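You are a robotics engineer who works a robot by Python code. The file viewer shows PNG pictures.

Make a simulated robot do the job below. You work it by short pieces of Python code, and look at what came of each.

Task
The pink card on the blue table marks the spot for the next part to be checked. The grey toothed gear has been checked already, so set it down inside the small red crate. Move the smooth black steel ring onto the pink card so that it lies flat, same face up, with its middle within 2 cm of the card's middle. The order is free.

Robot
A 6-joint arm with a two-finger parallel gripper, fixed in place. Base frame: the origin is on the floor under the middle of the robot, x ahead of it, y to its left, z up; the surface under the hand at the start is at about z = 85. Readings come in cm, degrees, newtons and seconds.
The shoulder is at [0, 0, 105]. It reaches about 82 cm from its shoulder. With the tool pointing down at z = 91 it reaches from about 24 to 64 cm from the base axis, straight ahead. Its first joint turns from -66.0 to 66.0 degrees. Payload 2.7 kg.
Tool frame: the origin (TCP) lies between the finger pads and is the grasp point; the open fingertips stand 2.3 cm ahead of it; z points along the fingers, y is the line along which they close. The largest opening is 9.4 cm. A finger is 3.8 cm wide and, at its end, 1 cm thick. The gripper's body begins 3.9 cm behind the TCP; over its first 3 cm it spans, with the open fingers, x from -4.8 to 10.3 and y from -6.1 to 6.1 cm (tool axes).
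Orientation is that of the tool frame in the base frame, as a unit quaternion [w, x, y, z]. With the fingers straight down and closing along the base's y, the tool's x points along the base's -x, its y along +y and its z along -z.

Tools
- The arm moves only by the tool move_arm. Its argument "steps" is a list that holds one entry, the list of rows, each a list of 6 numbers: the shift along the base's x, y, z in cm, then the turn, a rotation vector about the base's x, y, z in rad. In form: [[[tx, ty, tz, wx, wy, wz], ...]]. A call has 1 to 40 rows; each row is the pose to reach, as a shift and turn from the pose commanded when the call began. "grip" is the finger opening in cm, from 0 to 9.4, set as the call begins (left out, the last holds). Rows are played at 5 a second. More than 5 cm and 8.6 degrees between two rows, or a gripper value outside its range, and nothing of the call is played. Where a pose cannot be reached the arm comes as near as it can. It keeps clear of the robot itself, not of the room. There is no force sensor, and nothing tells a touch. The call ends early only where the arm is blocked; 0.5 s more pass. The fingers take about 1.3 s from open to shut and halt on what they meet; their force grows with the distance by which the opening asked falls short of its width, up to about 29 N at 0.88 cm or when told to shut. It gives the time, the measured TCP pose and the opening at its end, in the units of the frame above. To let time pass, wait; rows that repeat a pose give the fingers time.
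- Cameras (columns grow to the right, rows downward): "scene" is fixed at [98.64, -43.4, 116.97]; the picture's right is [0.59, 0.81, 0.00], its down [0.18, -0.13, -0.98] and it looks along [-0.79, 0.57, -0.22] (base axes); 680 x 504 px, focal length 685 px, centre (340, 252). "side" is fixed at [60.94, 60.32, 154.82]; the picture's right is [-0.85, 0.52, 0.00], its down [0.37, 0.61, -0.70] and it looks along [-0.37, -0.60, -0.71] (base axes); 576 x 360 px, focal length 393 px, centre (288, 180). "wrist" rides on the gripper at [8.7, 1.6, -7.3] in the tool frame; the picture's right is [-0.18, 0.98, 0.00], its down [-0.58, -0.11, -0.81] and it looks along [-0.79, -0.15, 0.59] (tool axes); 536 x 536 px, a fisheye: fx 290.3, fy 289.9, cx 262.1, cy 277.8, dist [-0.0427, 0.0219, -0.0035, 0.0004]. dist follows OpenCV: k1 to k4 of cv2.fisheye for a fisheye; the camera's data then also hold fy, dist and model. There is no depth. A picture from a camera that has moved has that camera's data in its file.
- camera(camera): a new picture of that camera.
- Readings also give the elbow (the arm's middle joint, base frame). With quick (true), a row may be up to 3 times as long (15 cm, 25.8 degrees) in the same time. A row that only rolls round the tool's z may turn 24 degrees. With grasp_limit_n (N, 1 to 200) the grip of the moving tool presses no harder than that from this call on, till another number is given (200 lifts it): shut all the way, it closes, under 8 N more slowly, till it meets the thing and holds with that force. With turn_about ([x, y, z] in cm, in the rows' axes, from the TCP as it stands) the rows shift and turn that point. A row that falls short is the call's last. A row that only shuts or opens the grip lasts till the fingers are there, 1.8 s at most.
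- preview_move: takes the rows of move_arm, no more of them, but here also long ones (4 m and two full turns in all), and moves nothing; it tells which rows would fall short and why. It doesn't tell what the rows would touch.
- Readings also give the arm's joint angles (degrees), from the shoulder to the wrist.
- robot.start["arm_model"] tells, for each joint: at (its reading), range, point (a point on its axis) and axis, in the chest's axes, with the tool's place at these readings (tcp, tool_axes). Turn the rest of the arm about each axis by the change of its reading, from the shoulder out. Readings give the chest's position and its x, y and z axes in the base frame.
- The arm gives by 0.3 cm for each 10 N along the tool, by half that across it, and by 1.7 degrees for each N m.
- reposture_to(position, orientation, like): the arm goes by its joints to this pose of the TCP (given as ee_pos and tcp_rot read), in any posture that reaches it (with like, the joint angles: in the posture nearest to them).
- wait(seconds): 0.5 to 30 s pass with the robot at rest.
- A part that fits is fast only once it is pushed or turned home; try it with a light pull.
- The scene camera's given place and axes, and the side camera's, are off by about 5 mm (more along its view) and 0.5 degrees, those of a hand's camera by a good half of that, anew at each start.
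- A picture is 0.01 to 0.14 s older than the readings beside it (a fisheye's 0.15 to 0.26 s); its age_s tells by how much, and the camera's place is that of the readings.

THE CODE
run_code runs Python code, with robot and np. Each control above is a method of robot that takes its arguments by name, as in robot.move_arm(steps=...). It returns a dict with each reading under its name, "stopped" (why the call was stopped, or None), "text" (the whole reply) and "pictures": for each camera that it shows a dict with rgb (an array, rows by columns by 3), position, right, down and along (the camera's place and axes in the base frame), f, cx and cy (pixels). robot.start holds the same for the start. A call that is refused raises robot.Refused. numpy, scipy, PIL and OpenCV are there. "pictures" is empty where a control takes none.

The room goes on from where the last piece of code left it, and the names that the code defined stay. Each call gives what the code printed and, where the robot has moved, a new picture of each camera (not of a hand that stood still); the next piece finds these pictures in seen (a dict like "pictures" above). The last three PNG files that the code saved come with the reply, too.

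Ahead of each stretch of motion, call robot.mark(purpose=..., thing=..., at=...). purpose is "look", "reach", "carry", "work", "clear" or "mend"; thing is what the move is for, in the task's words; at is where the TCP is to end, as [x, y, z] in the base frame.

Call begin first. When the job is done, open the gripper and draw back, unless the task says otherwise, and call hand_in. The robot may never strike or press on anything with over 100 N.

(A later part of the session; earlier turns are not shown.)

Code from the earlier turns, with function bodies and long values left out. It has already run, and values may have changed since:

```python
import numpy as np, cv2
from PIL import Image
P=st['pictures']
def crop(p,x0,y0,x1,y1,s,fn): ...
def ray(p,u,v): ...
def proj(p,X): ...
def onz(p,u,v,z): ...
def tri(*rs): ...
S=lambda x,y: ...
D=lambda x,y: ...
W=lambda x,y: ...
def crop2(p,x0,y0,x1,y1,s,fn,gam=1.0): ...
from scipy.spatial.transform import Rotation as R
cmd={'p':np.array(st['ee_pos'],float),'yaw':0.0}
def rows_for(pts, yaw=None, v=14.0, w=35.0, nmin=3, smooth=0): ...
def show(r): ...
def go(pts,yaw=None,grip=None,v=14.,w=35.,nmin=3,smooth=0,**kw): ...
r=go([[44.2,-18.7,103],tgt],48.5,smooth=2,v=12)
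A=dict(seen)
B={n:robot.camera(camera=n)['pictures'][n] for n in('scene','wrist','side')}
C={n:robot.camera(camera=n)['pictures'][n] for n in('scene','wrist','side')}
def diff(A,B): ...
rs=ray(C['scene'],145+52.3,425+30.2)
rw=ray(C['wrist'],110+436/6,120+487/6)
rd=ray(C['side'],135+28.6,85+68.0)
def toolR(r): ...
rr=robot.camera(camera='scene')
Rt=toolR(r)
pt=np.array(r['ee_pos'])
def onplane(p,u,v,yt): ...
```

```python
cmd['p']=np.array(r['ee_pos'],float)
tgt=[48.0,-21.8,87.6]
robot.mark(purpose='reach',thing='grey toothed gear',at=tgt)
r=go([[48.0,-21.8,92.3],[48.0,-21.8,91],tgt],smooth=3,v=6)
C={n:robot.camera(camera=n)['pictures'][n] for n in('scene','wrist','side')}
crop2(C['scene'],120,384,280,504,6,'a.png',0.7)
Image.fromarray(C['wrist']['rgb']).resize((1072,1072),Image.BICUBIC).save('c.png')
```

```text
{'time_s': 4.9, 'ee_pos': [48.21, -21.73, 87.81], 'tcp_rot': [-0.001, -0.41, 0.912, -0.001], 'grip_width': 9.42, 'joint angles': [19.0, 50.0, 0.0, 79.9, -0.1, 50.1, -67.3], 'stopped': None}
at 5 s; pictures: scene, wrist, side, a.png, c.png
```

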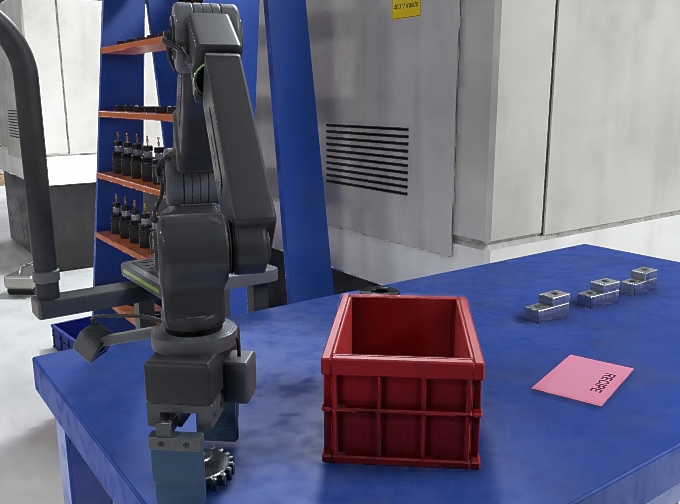

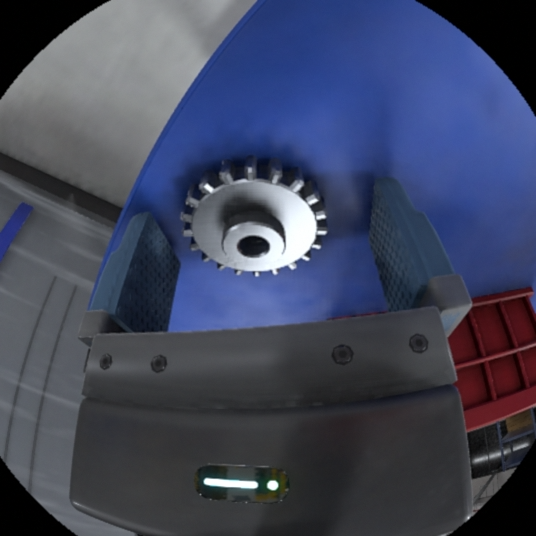

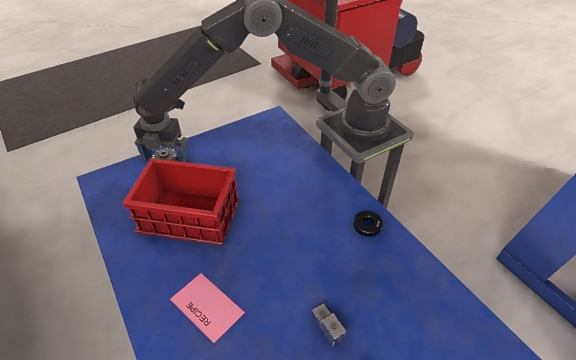

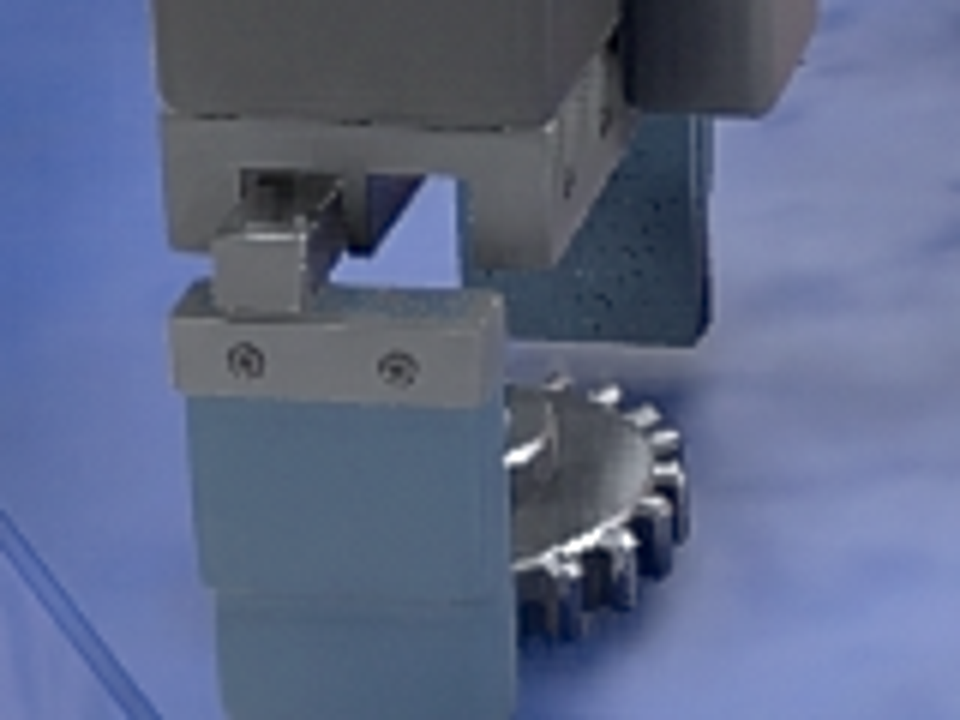

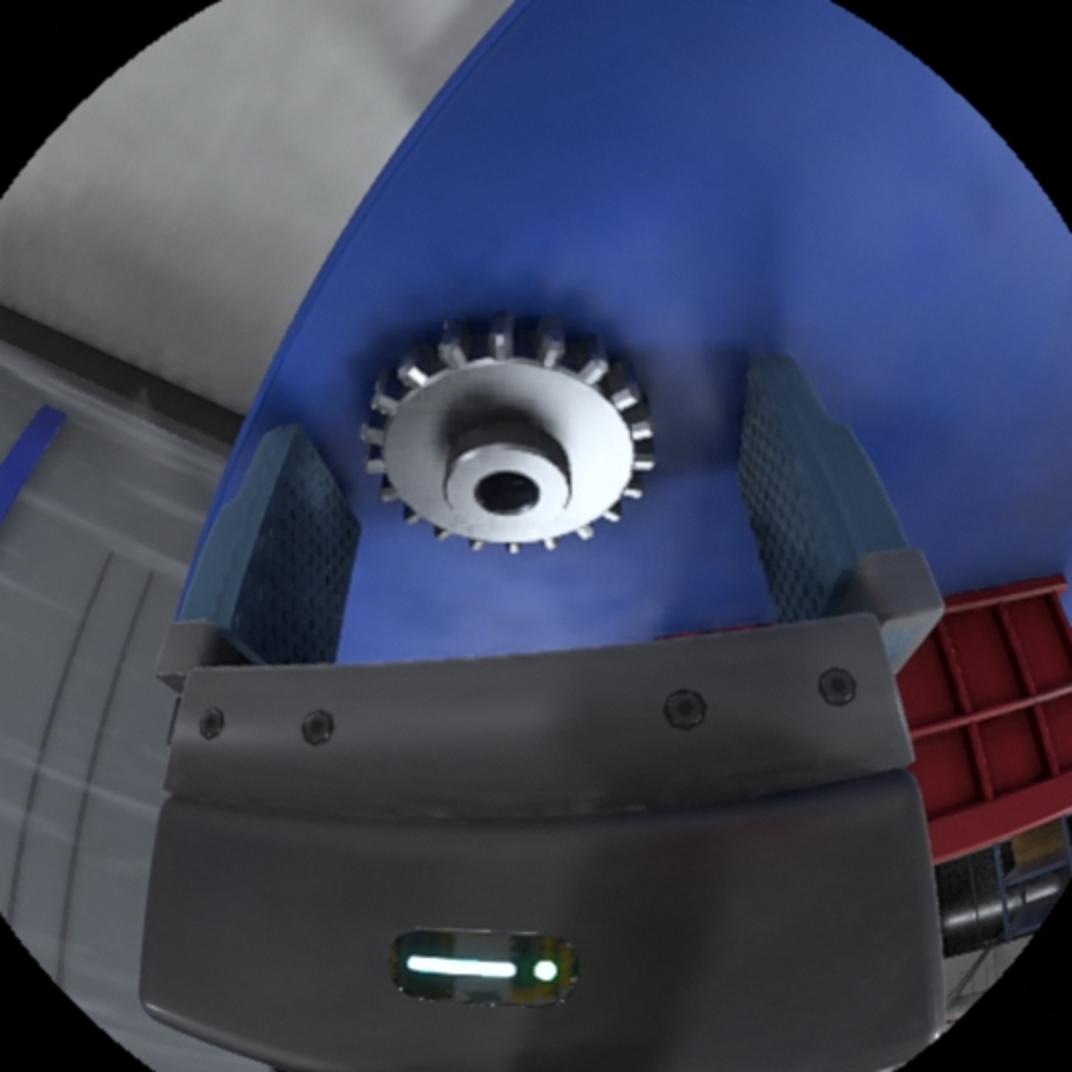

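```python
print(C['wrist']['position'])
rw2=ray(C['wrist'],507/2,493/2)
print(tri(rw,rw2),tri(rs,rw2),tri(rs,rw,rw2))
Rt=toolR(r); pt=np.array(r['ee_pos'])
X=tri(rs,rw,rw2)[0]; print('in tool',Rt.T@(X-pt))
img=cv2.resize(C['wrist']['rgb'],None,fx=4,fy=4,interpolation=cv2.INTER_CUBIC)
for z,rad,col in[(X[2],1.27,(255,0,0)),(X[2]-0.88,3.15,(0,255,0)),(X[2]-1.95,3.15,(255,255,0))]:
    for a in np.linspace(0,2*np.pi,60):
        u=proj(C['wrist'],[X[0]+rad*np.cos(a),X[1]+rad*np.sin(a),z])*4
        cv2.circle(img,(int(u[0]),int(u[1])),2,col,-1)
Image.fromarray(img[560:1200,500:1600]).save('a.png')
```

```text
[ 41.12 -27.25  95.12]
(array([ 49.15, -21.39,  85.74]), [0.21, 0.21]) (array([ 48.31, -22.11,  87.02]), [0.02, 0.02]) (array([ 48.14, -21.9 ,  86.89]), [0.11, 0.34, 0.29])
in tool [ 0.17118142 -0.05955603  0.92051616]
at 5 s; pictures: a.png
```

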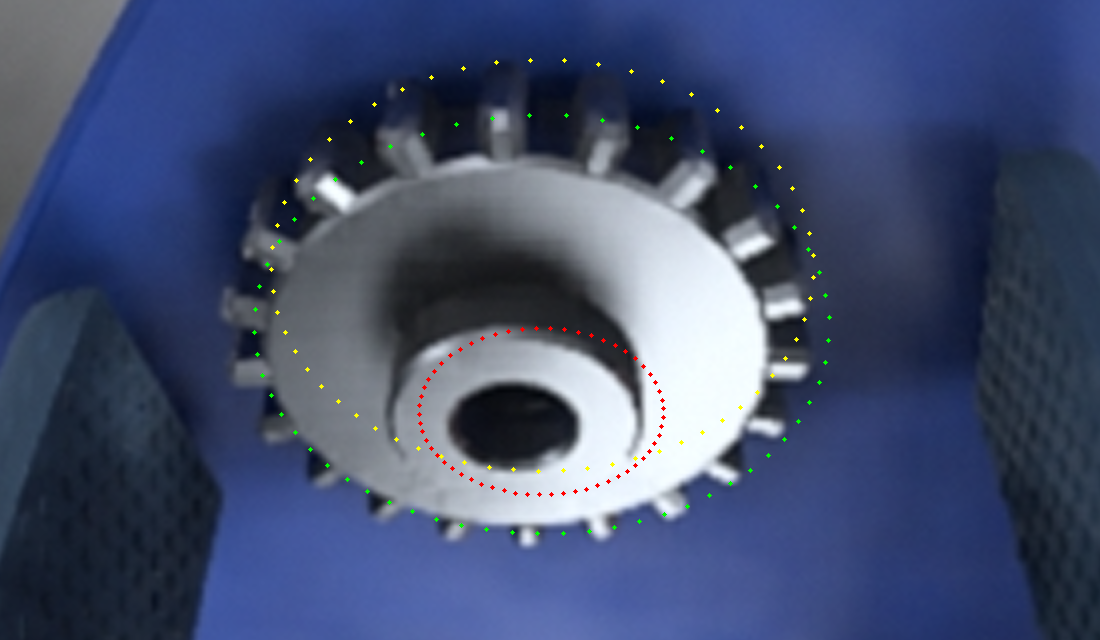

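```python
cmd['p']=np.array([48.14,-21.71,87.77])
tgt=[48.32,-21.92,87.52]
robot.mark(purpose='reach',thing='grey toothed gear',at=tgt)
r=go([tgt],grip=0,nmin=4)
C={n:robot.camera(camera=n)['pictures'][n] for n in('scene','wrist','side')}
crop2(C['scene'],120,384,280,504,6,'a.png',0.7)
Image.fromarray(C['wrist']['rgb']).resize((1072,1072),Image.BICUBIC).save('c.png')
print(C['wrist']['position'])
```

```text
{'time_s': 6.8, 'ee_pos': [48.25, -21.86, 87.63], 'tcp_rot': [-0.002, -0.41, 0.912, -0.001], 'grip_width': 5.7, 'joint angles': [19.1, 50.4, 0.0, 79.3, -0.2, 50.4, -67.3], 'stopped': None}
[ 41.41 -27.48  95.2 ]
at 7 s; pictures: scene, wrist, side, a.png, c.png
```

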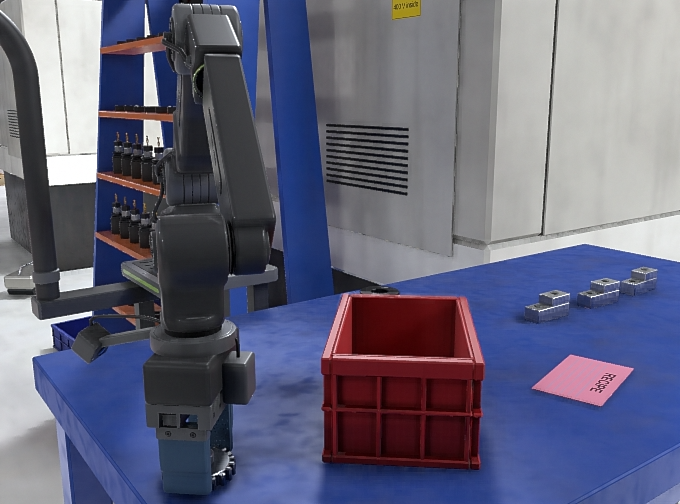

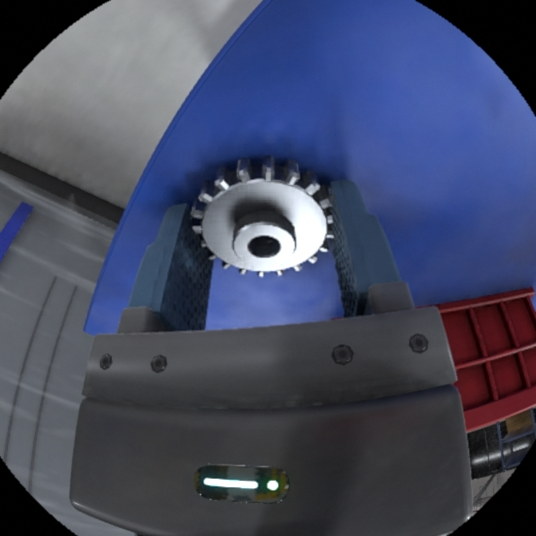

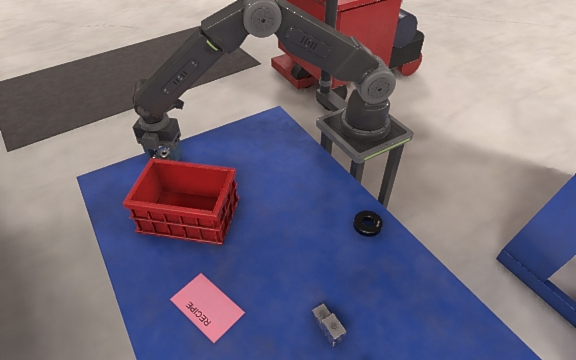

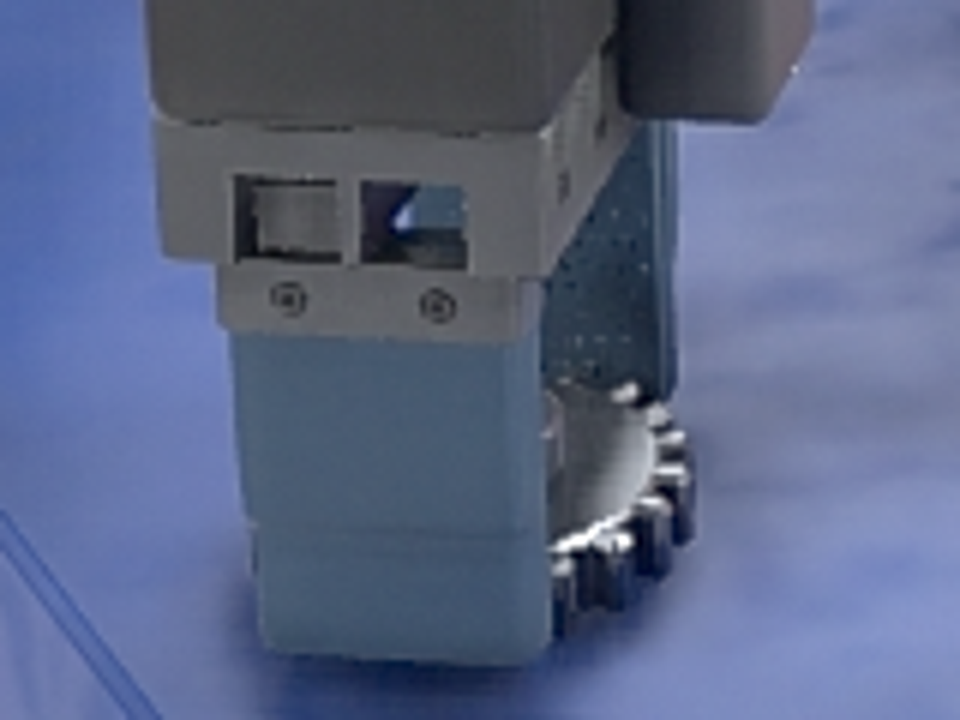

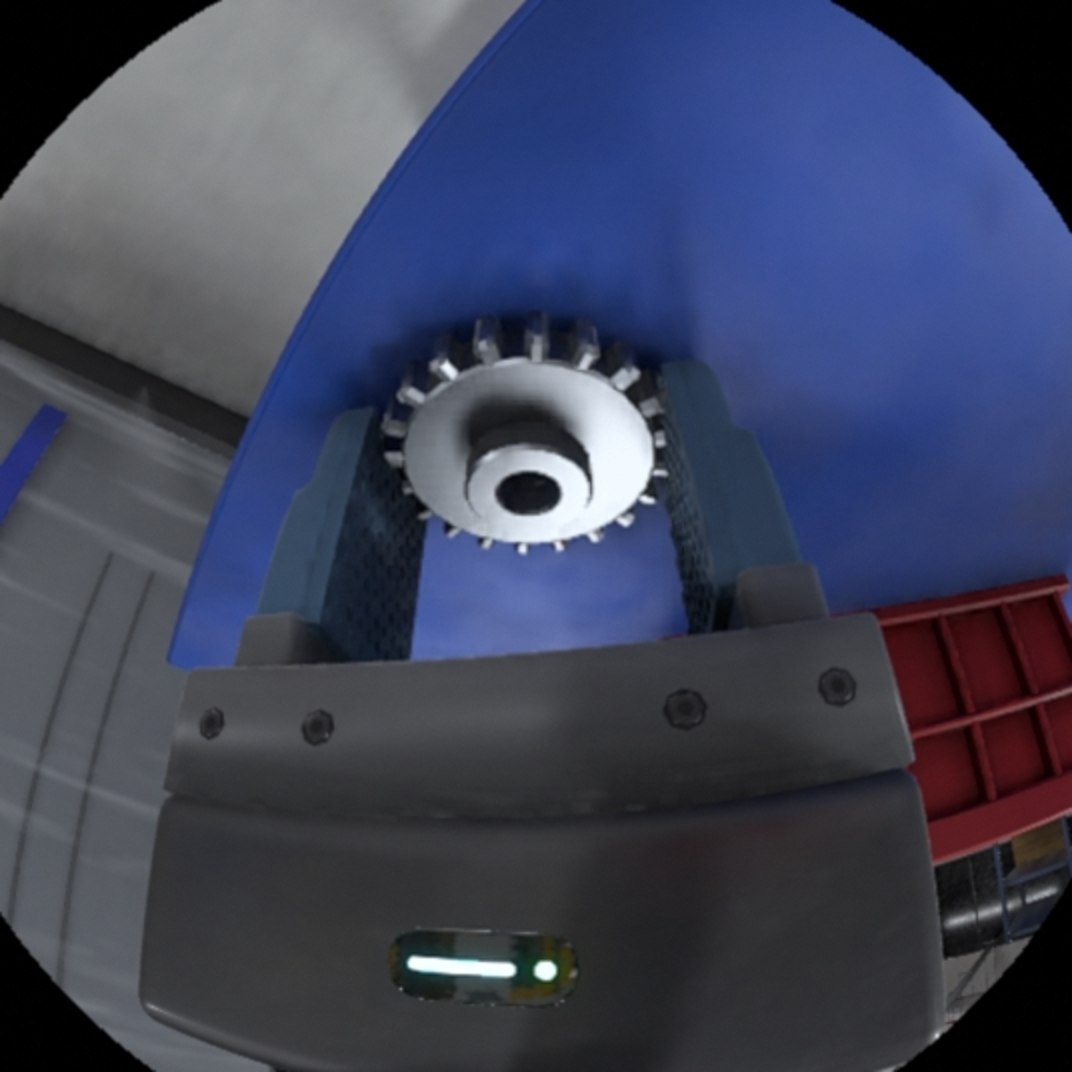

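```python
pts=[[48.32,-21.92,97],[48.4,-20,103],[49.5,-4,103],[49.5,-0.8,102],[49.5,-0.8,99]]
rows=rows_for(pts,smooth=3,v=10)
print((np.array(rows)[:,:3]+cmd['p']).round(1))
robot.mark(purpose='carry',thing='grey toothed gear',at=pts[-1])
r=go(pts,smooth=3,v=10)
C={n:robot.camera(camera=n)['pictures'][n] for n in('scene','wrist','side')}
crop2(C['scene'],280,170,520,480,4,'a.png',0.7)
crop2(C['side'],115,100,260,250,7,'b.png',0.7)
Image.fromarray(C['wrist']['rgb']).resize((1072,1072),Image.BICUBIC).save('c.png')
print(C['wrist']['position'])
```

```text
[[ 48.3 -21.9  87.8]
 [ 48.3 -21.9  88.6]
 [ 48.3 -21.9  89.9]
 [ 48.3 -21.8  91.6]
 [ 48.3 -21.7  93.7]
 [ 48.3 -21.4  96.2]
 [ 48.4 -20.6  98.8]
 [ 48.5 -18.7 101. ]
 [ 48.7 -15.9 102.2]
 [ 48.9 -12.9 102.7]
 [ 49.1 -10.  102.9]
 [ 49.2  -7.3 102.8]
 [ 49.4  -4.8 102.7]
 [ 49.5  -2.7 102.2]
 [ 49.5  -1.3 101.2]
 [ 49.5  -0.9 100. ]
 [ 49.5  -0.8  99.3]
 [ 49.5  -0.8  99. ]]
{'time_s': 10.8, 'ee_pos': [49.4, -0.85, 98.93], 'tcp_rot': [-0.002, -0.41, 0.912, -0.001], 'grip_width': 5.7, 'joint angles': [-4.7, 34.2, 0.0, 86.3, -0.2, 59.7, -43.7], 'stopped': None}
[ 42.56  -6.51 106.38]
at 11 s; pictures: scene, wrist, side, a.png, b.png, c.png
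```

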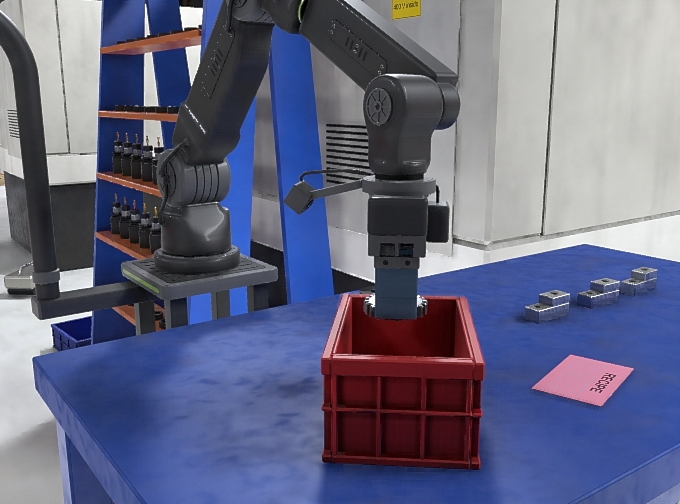

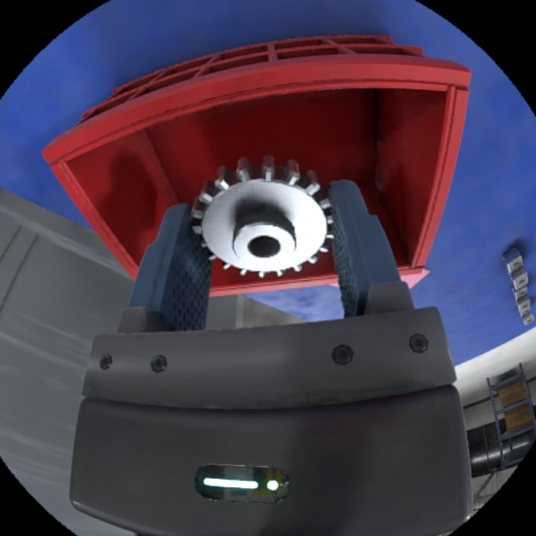

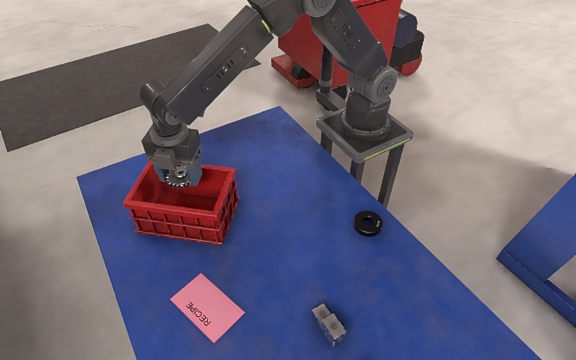

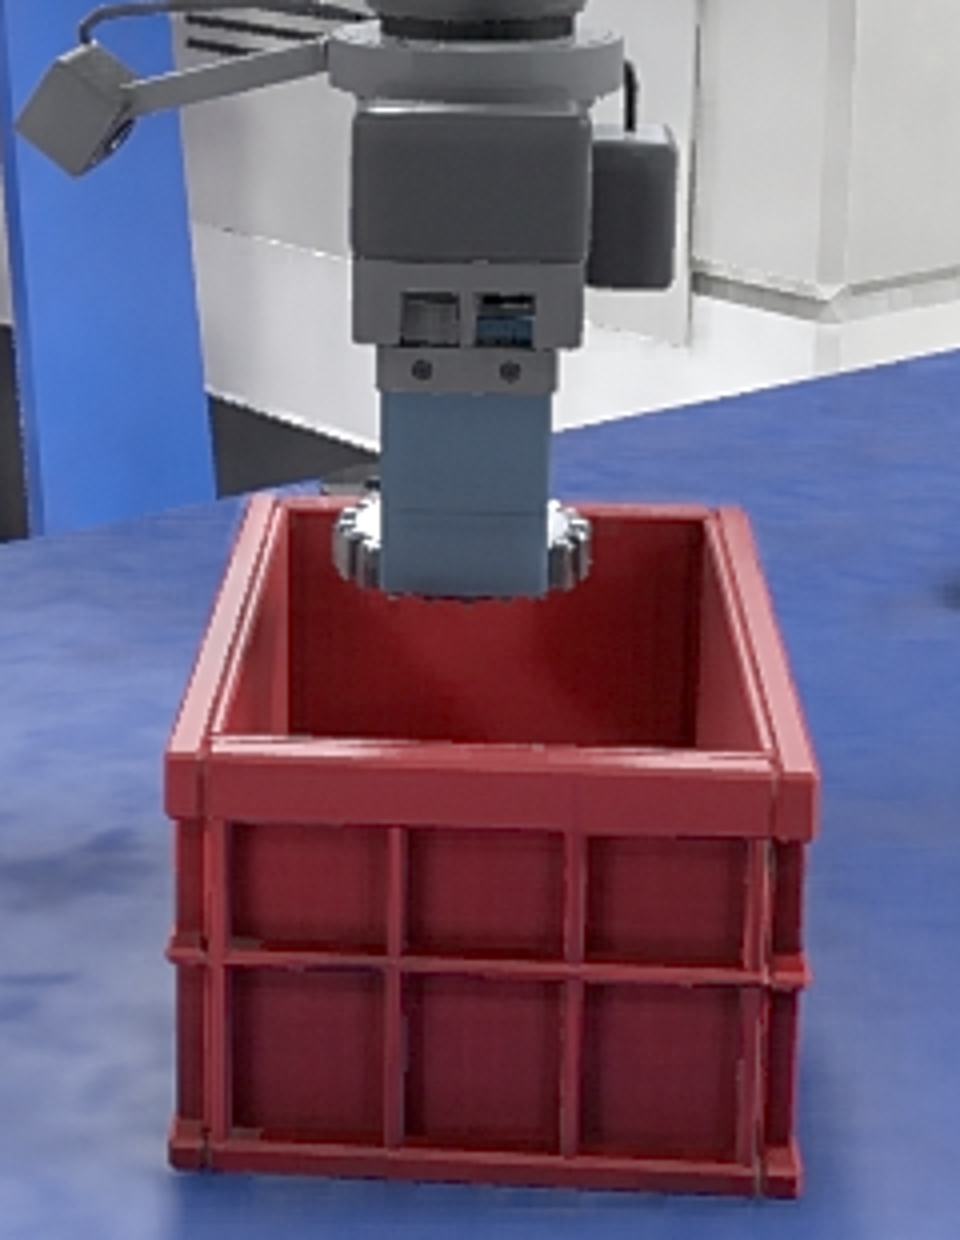

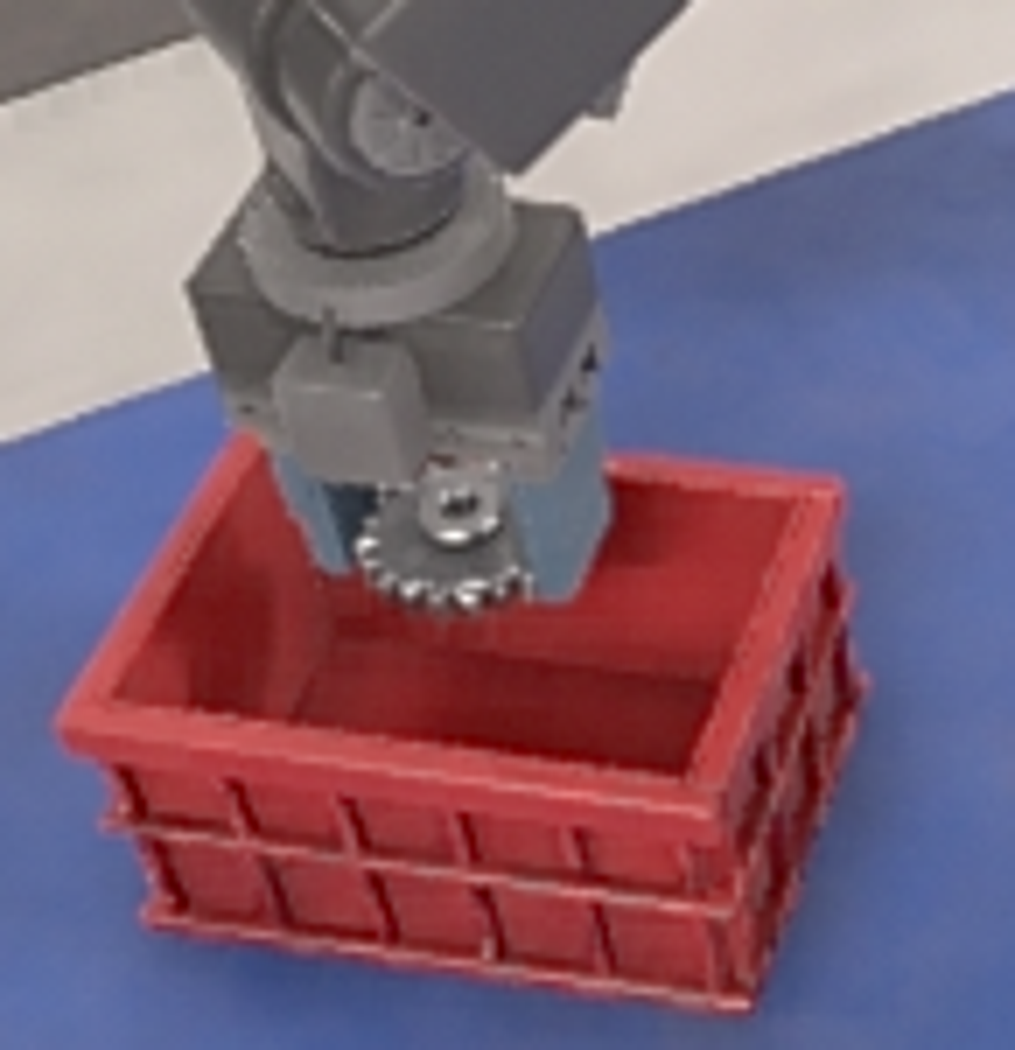

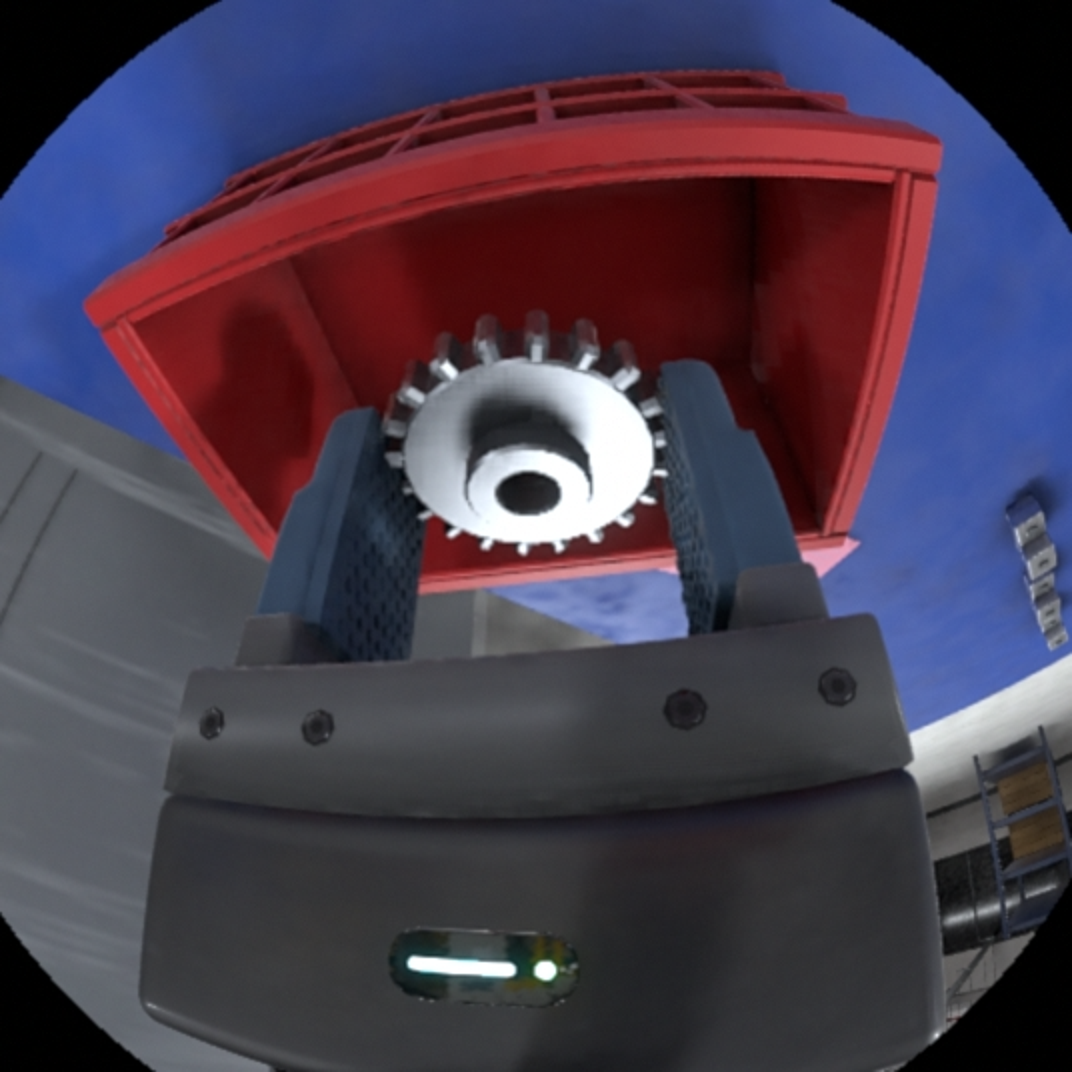

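```python
Rt=toolR(r); pt=np.array(r['ee_pos'])
Wc=lambda x,y: ray(C['wrist'],x/2,y/2)
Sc=lambda x,y: ray(C['scene'],280+x/4,170+y/4)
Dc=lambda x,y: ray(P['side'],115+x/8,145+y/8)
res=[]
for w,s,d in [((131,322),(225,735),(308,142)),((892,183),(288,511),(908,212)),((824,532),(703,518),(780,530))]:
    X,e=tri(Wc(*w),Sc(*s),Dc(*d)); print(X,e,(Rt.T@(X-pt)).round(2), (Rt.T@(onz(C['wrist'],w[0]/2,w[1]/2,94.9)-pt)).round(2)); res.append(X)
for X0 in (onz(C['wrist'],824/2,532/2,94.9),res[2]):
    print('floor',tri(Wc(752,360),(X0,np.array([0,0,1.]))))
print('bottom outer',tri(Wc(783,76),W(760,100)),tri(Wc(783,76),ray(P['side'],115+995/8,145+428/8)))
crop2(C['wrist'],320,60,480,290,5,'a.png',0.6)
```

```text
[ 52.82 -10.8   95.05] [0.21, 0.1, 0.18] [ 5.15 -9.16  3.9 ] [ 5.21 -9.54  4.06]
[39.58  0.85 95.01] [0.17, 0.11, 0.11] [5.23 8.47 3.94] [5.28 8.7  4.05]
[47.23  9.63 95.19] [0.19, 0.16, 0.11] [-6.41  8.58  3.71] [-7.01  9.    4.  ]
floor (array([47.25, 10.37, 84.68]), [0.06, 0.06])
floor (array([47.11,  9.66, 85.58]), [0.12, 0.12])
bottom outer (array([37.76,  0.73, 86.15]), [0.15, 0.15]) (array([37.85,  0.87, 85.35]), [0.17, 0.17])
at 11 s; pictures: a.png
```

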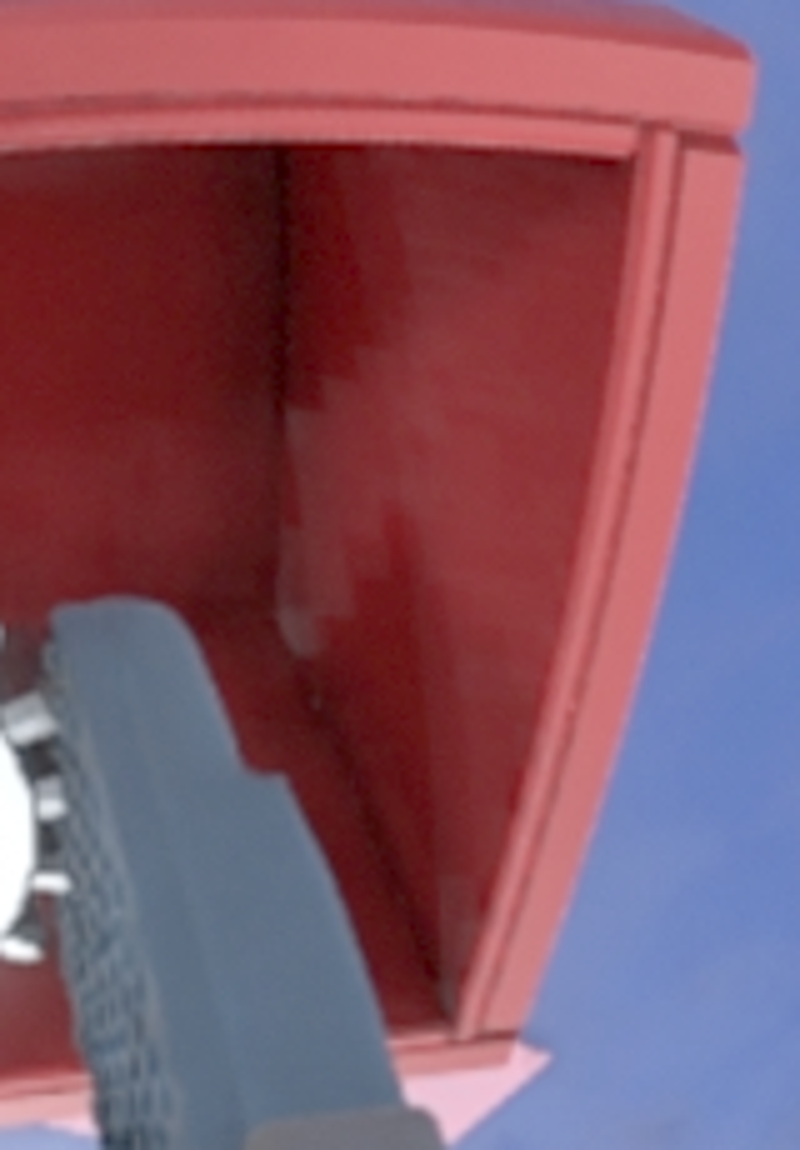

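```python
tgt=[49.5,-0.8,88.1]
robot.mark(purpose='carry',thing='grey toothed gear',at=tgt)
r=go([tgt],v=5.5)
C2={n:robot.camera(camera=n)['pictures'][n] for n in('scene','wrist','side')}
crop2(C2['scene'],270,230,510,480,4,'a.png',0.7)
crop2(C2['side'],115,100,260,250,7,'b.png',0.7)
Image.fromarray(C2['wrist']['rgb']).resize((1072,1072),Image.BICUBIC).save('c.png')
print(C2['wrist']['position'])
```

```text
{'time_s': 13.1, 'ee_pos': [49.55, -0.81, 88.34], 'tcp_rot': [-0.002, -0.41, 0.912, -0.001], 'grip_width': 5.7, 'joint angles': [-4.7, 44.6, 0.0, 89.8, -0.2, 45.8, -43.6], 'stopped': None}
[42.47 -6.39 95.7 ]
at 13 s; pictures: scene, wrist, side, a.png, b.png, c.png
```

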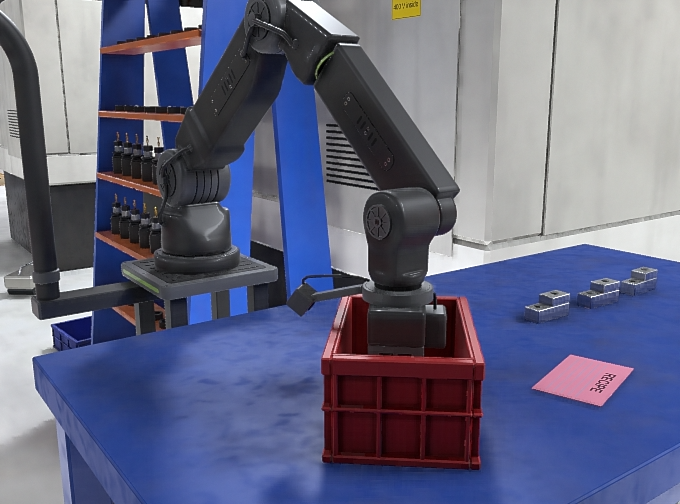

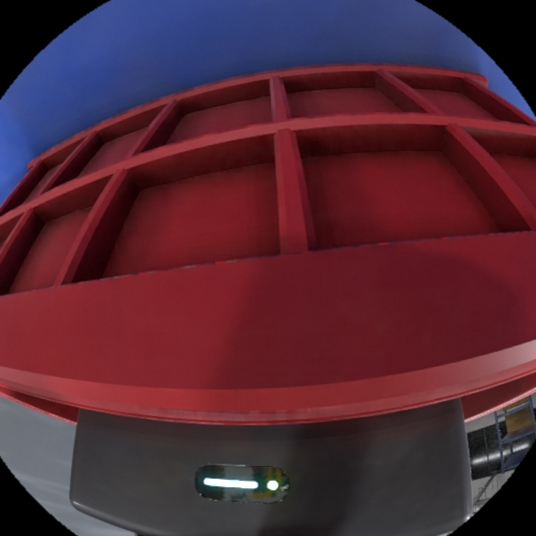

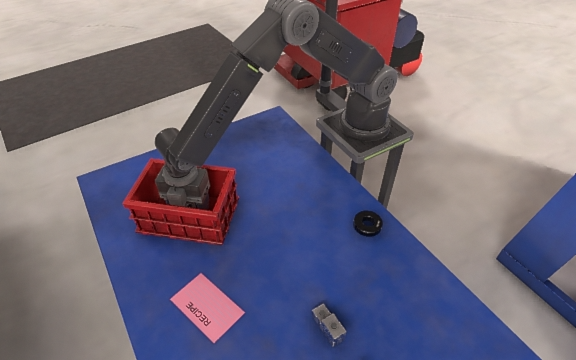

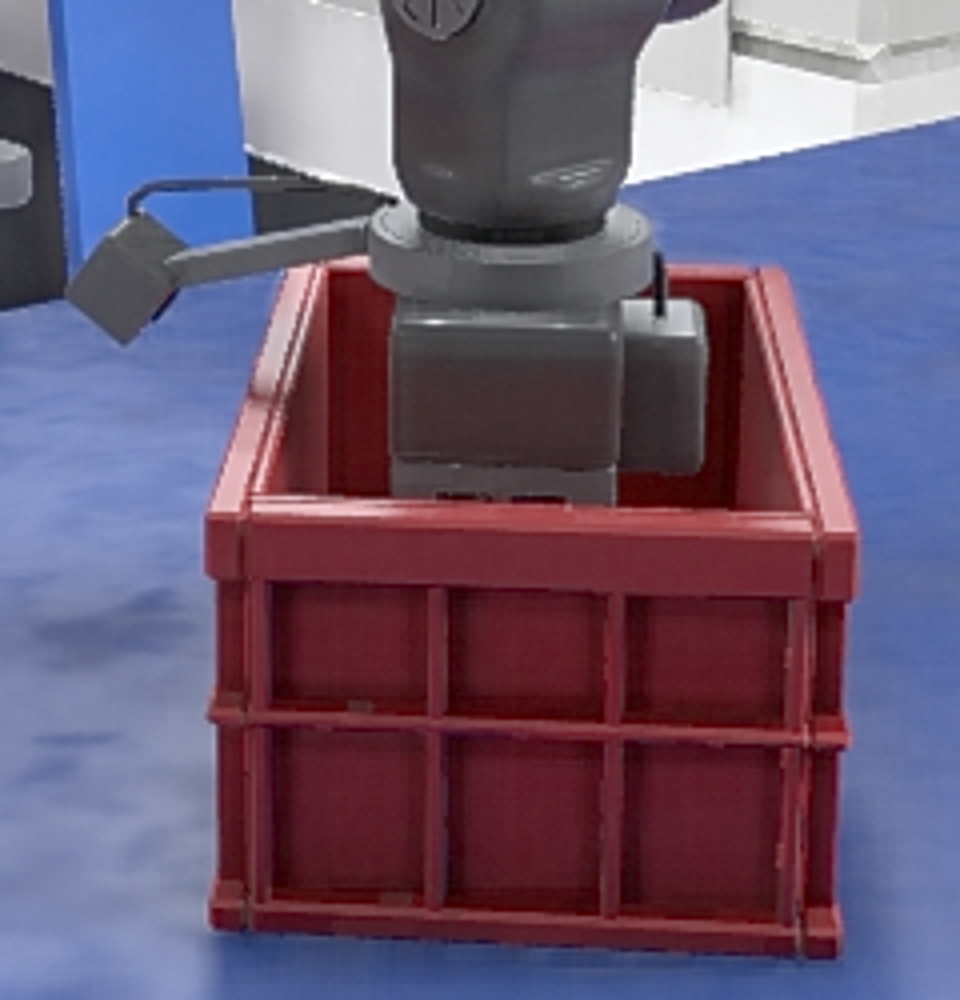

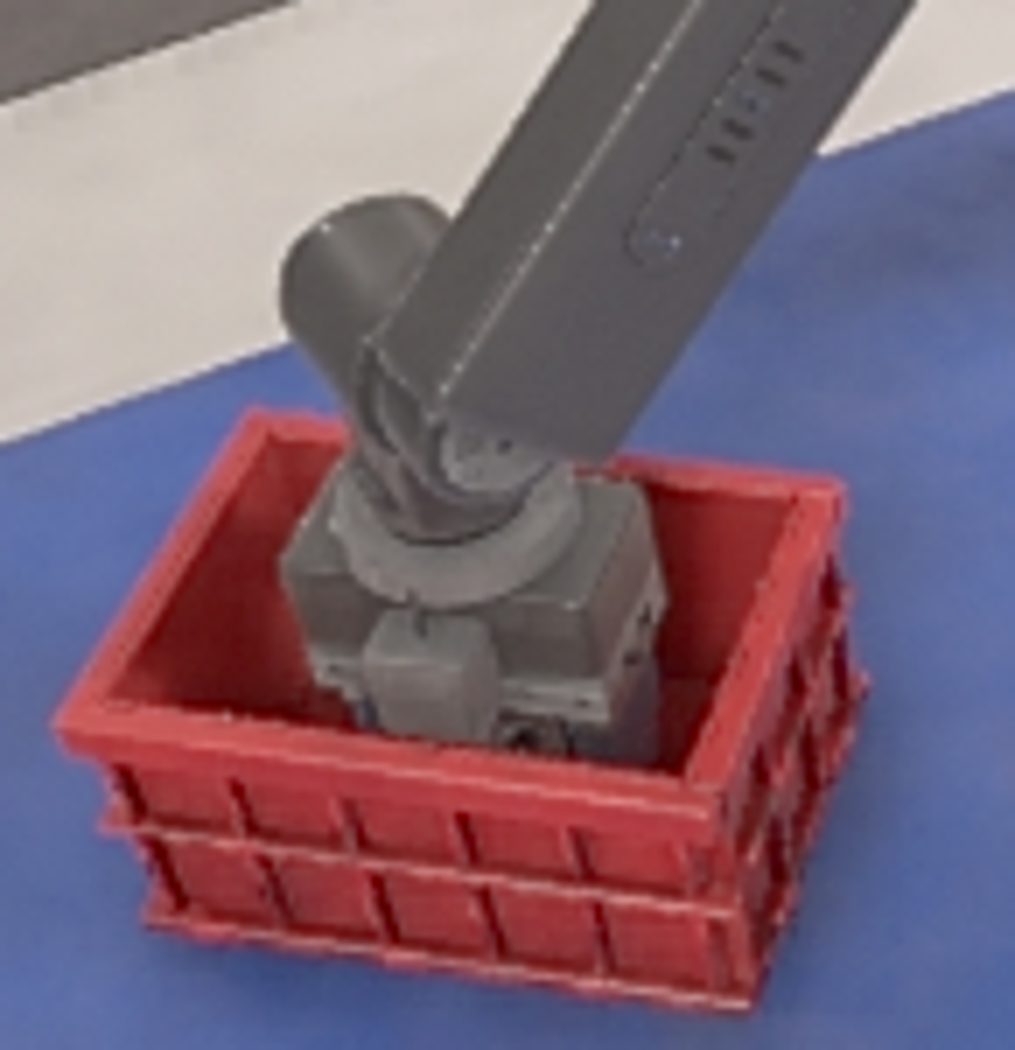

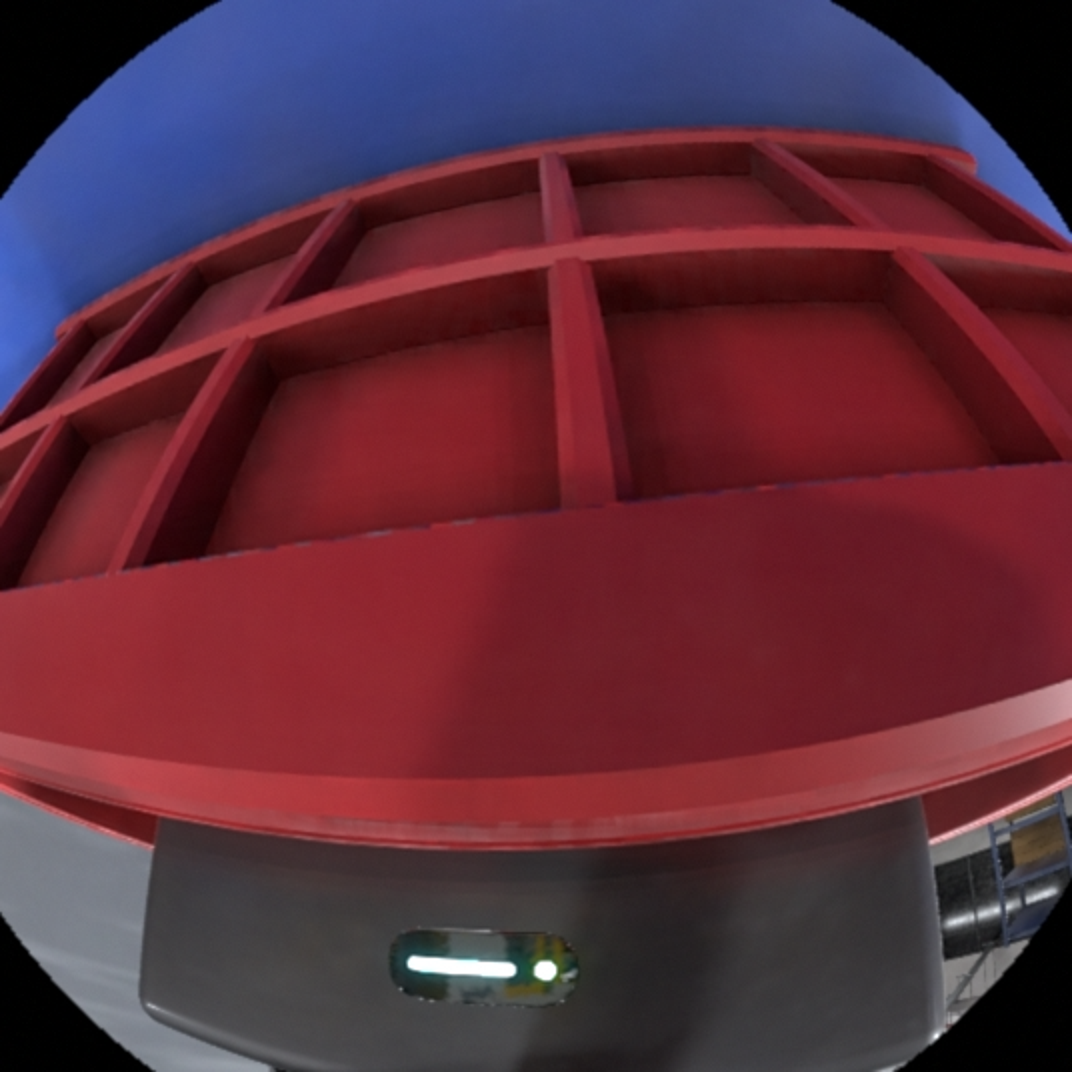

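```python
tgt=[49.5,-0.8,100.0]
robot.mark(purpose='clear',thing='grey toothed gear',at=tgt)
zs=[0.1,0.2,0.25,0.3]+list(0.3+11.6*(0.5-0.5*np.cos(np.pi*np.arange(1,8)/7)))
r=robot.move_arm(steps=[[[0,0,float(z),0,0,0] for z in zs]],grip=9.4); cmd['p']=np.array(tgt); show(r)
C={n:robot.camera(camera=n)['pictures'][n] for n in('scene','wrist','side')}
crop2(C['side'],330,195,410,255,12,'a.png',0.7)
crop2(C['scene'],345,270,425,310,12,'b.png',0.7)
Image.fromarray(C['wrist']['rgb']).resize((1072,1072),Image.BICUBIC).save('c.png')
```

```text
{'time_s': 15.6, 'ee_pos': [49.52, -0.79, 99.94], 'tcp_rot': [-0.002, -0.41, 0.912, -0.001], 'grip_width': 9.42, 'joint angles': [-4.8, 33.3, 0.0, 85.5, -0.2, 61.2, -43.5], 'stopped': None}
at 16 s; pictures: scene, wrist, side, a.png, b.png, c.png
```

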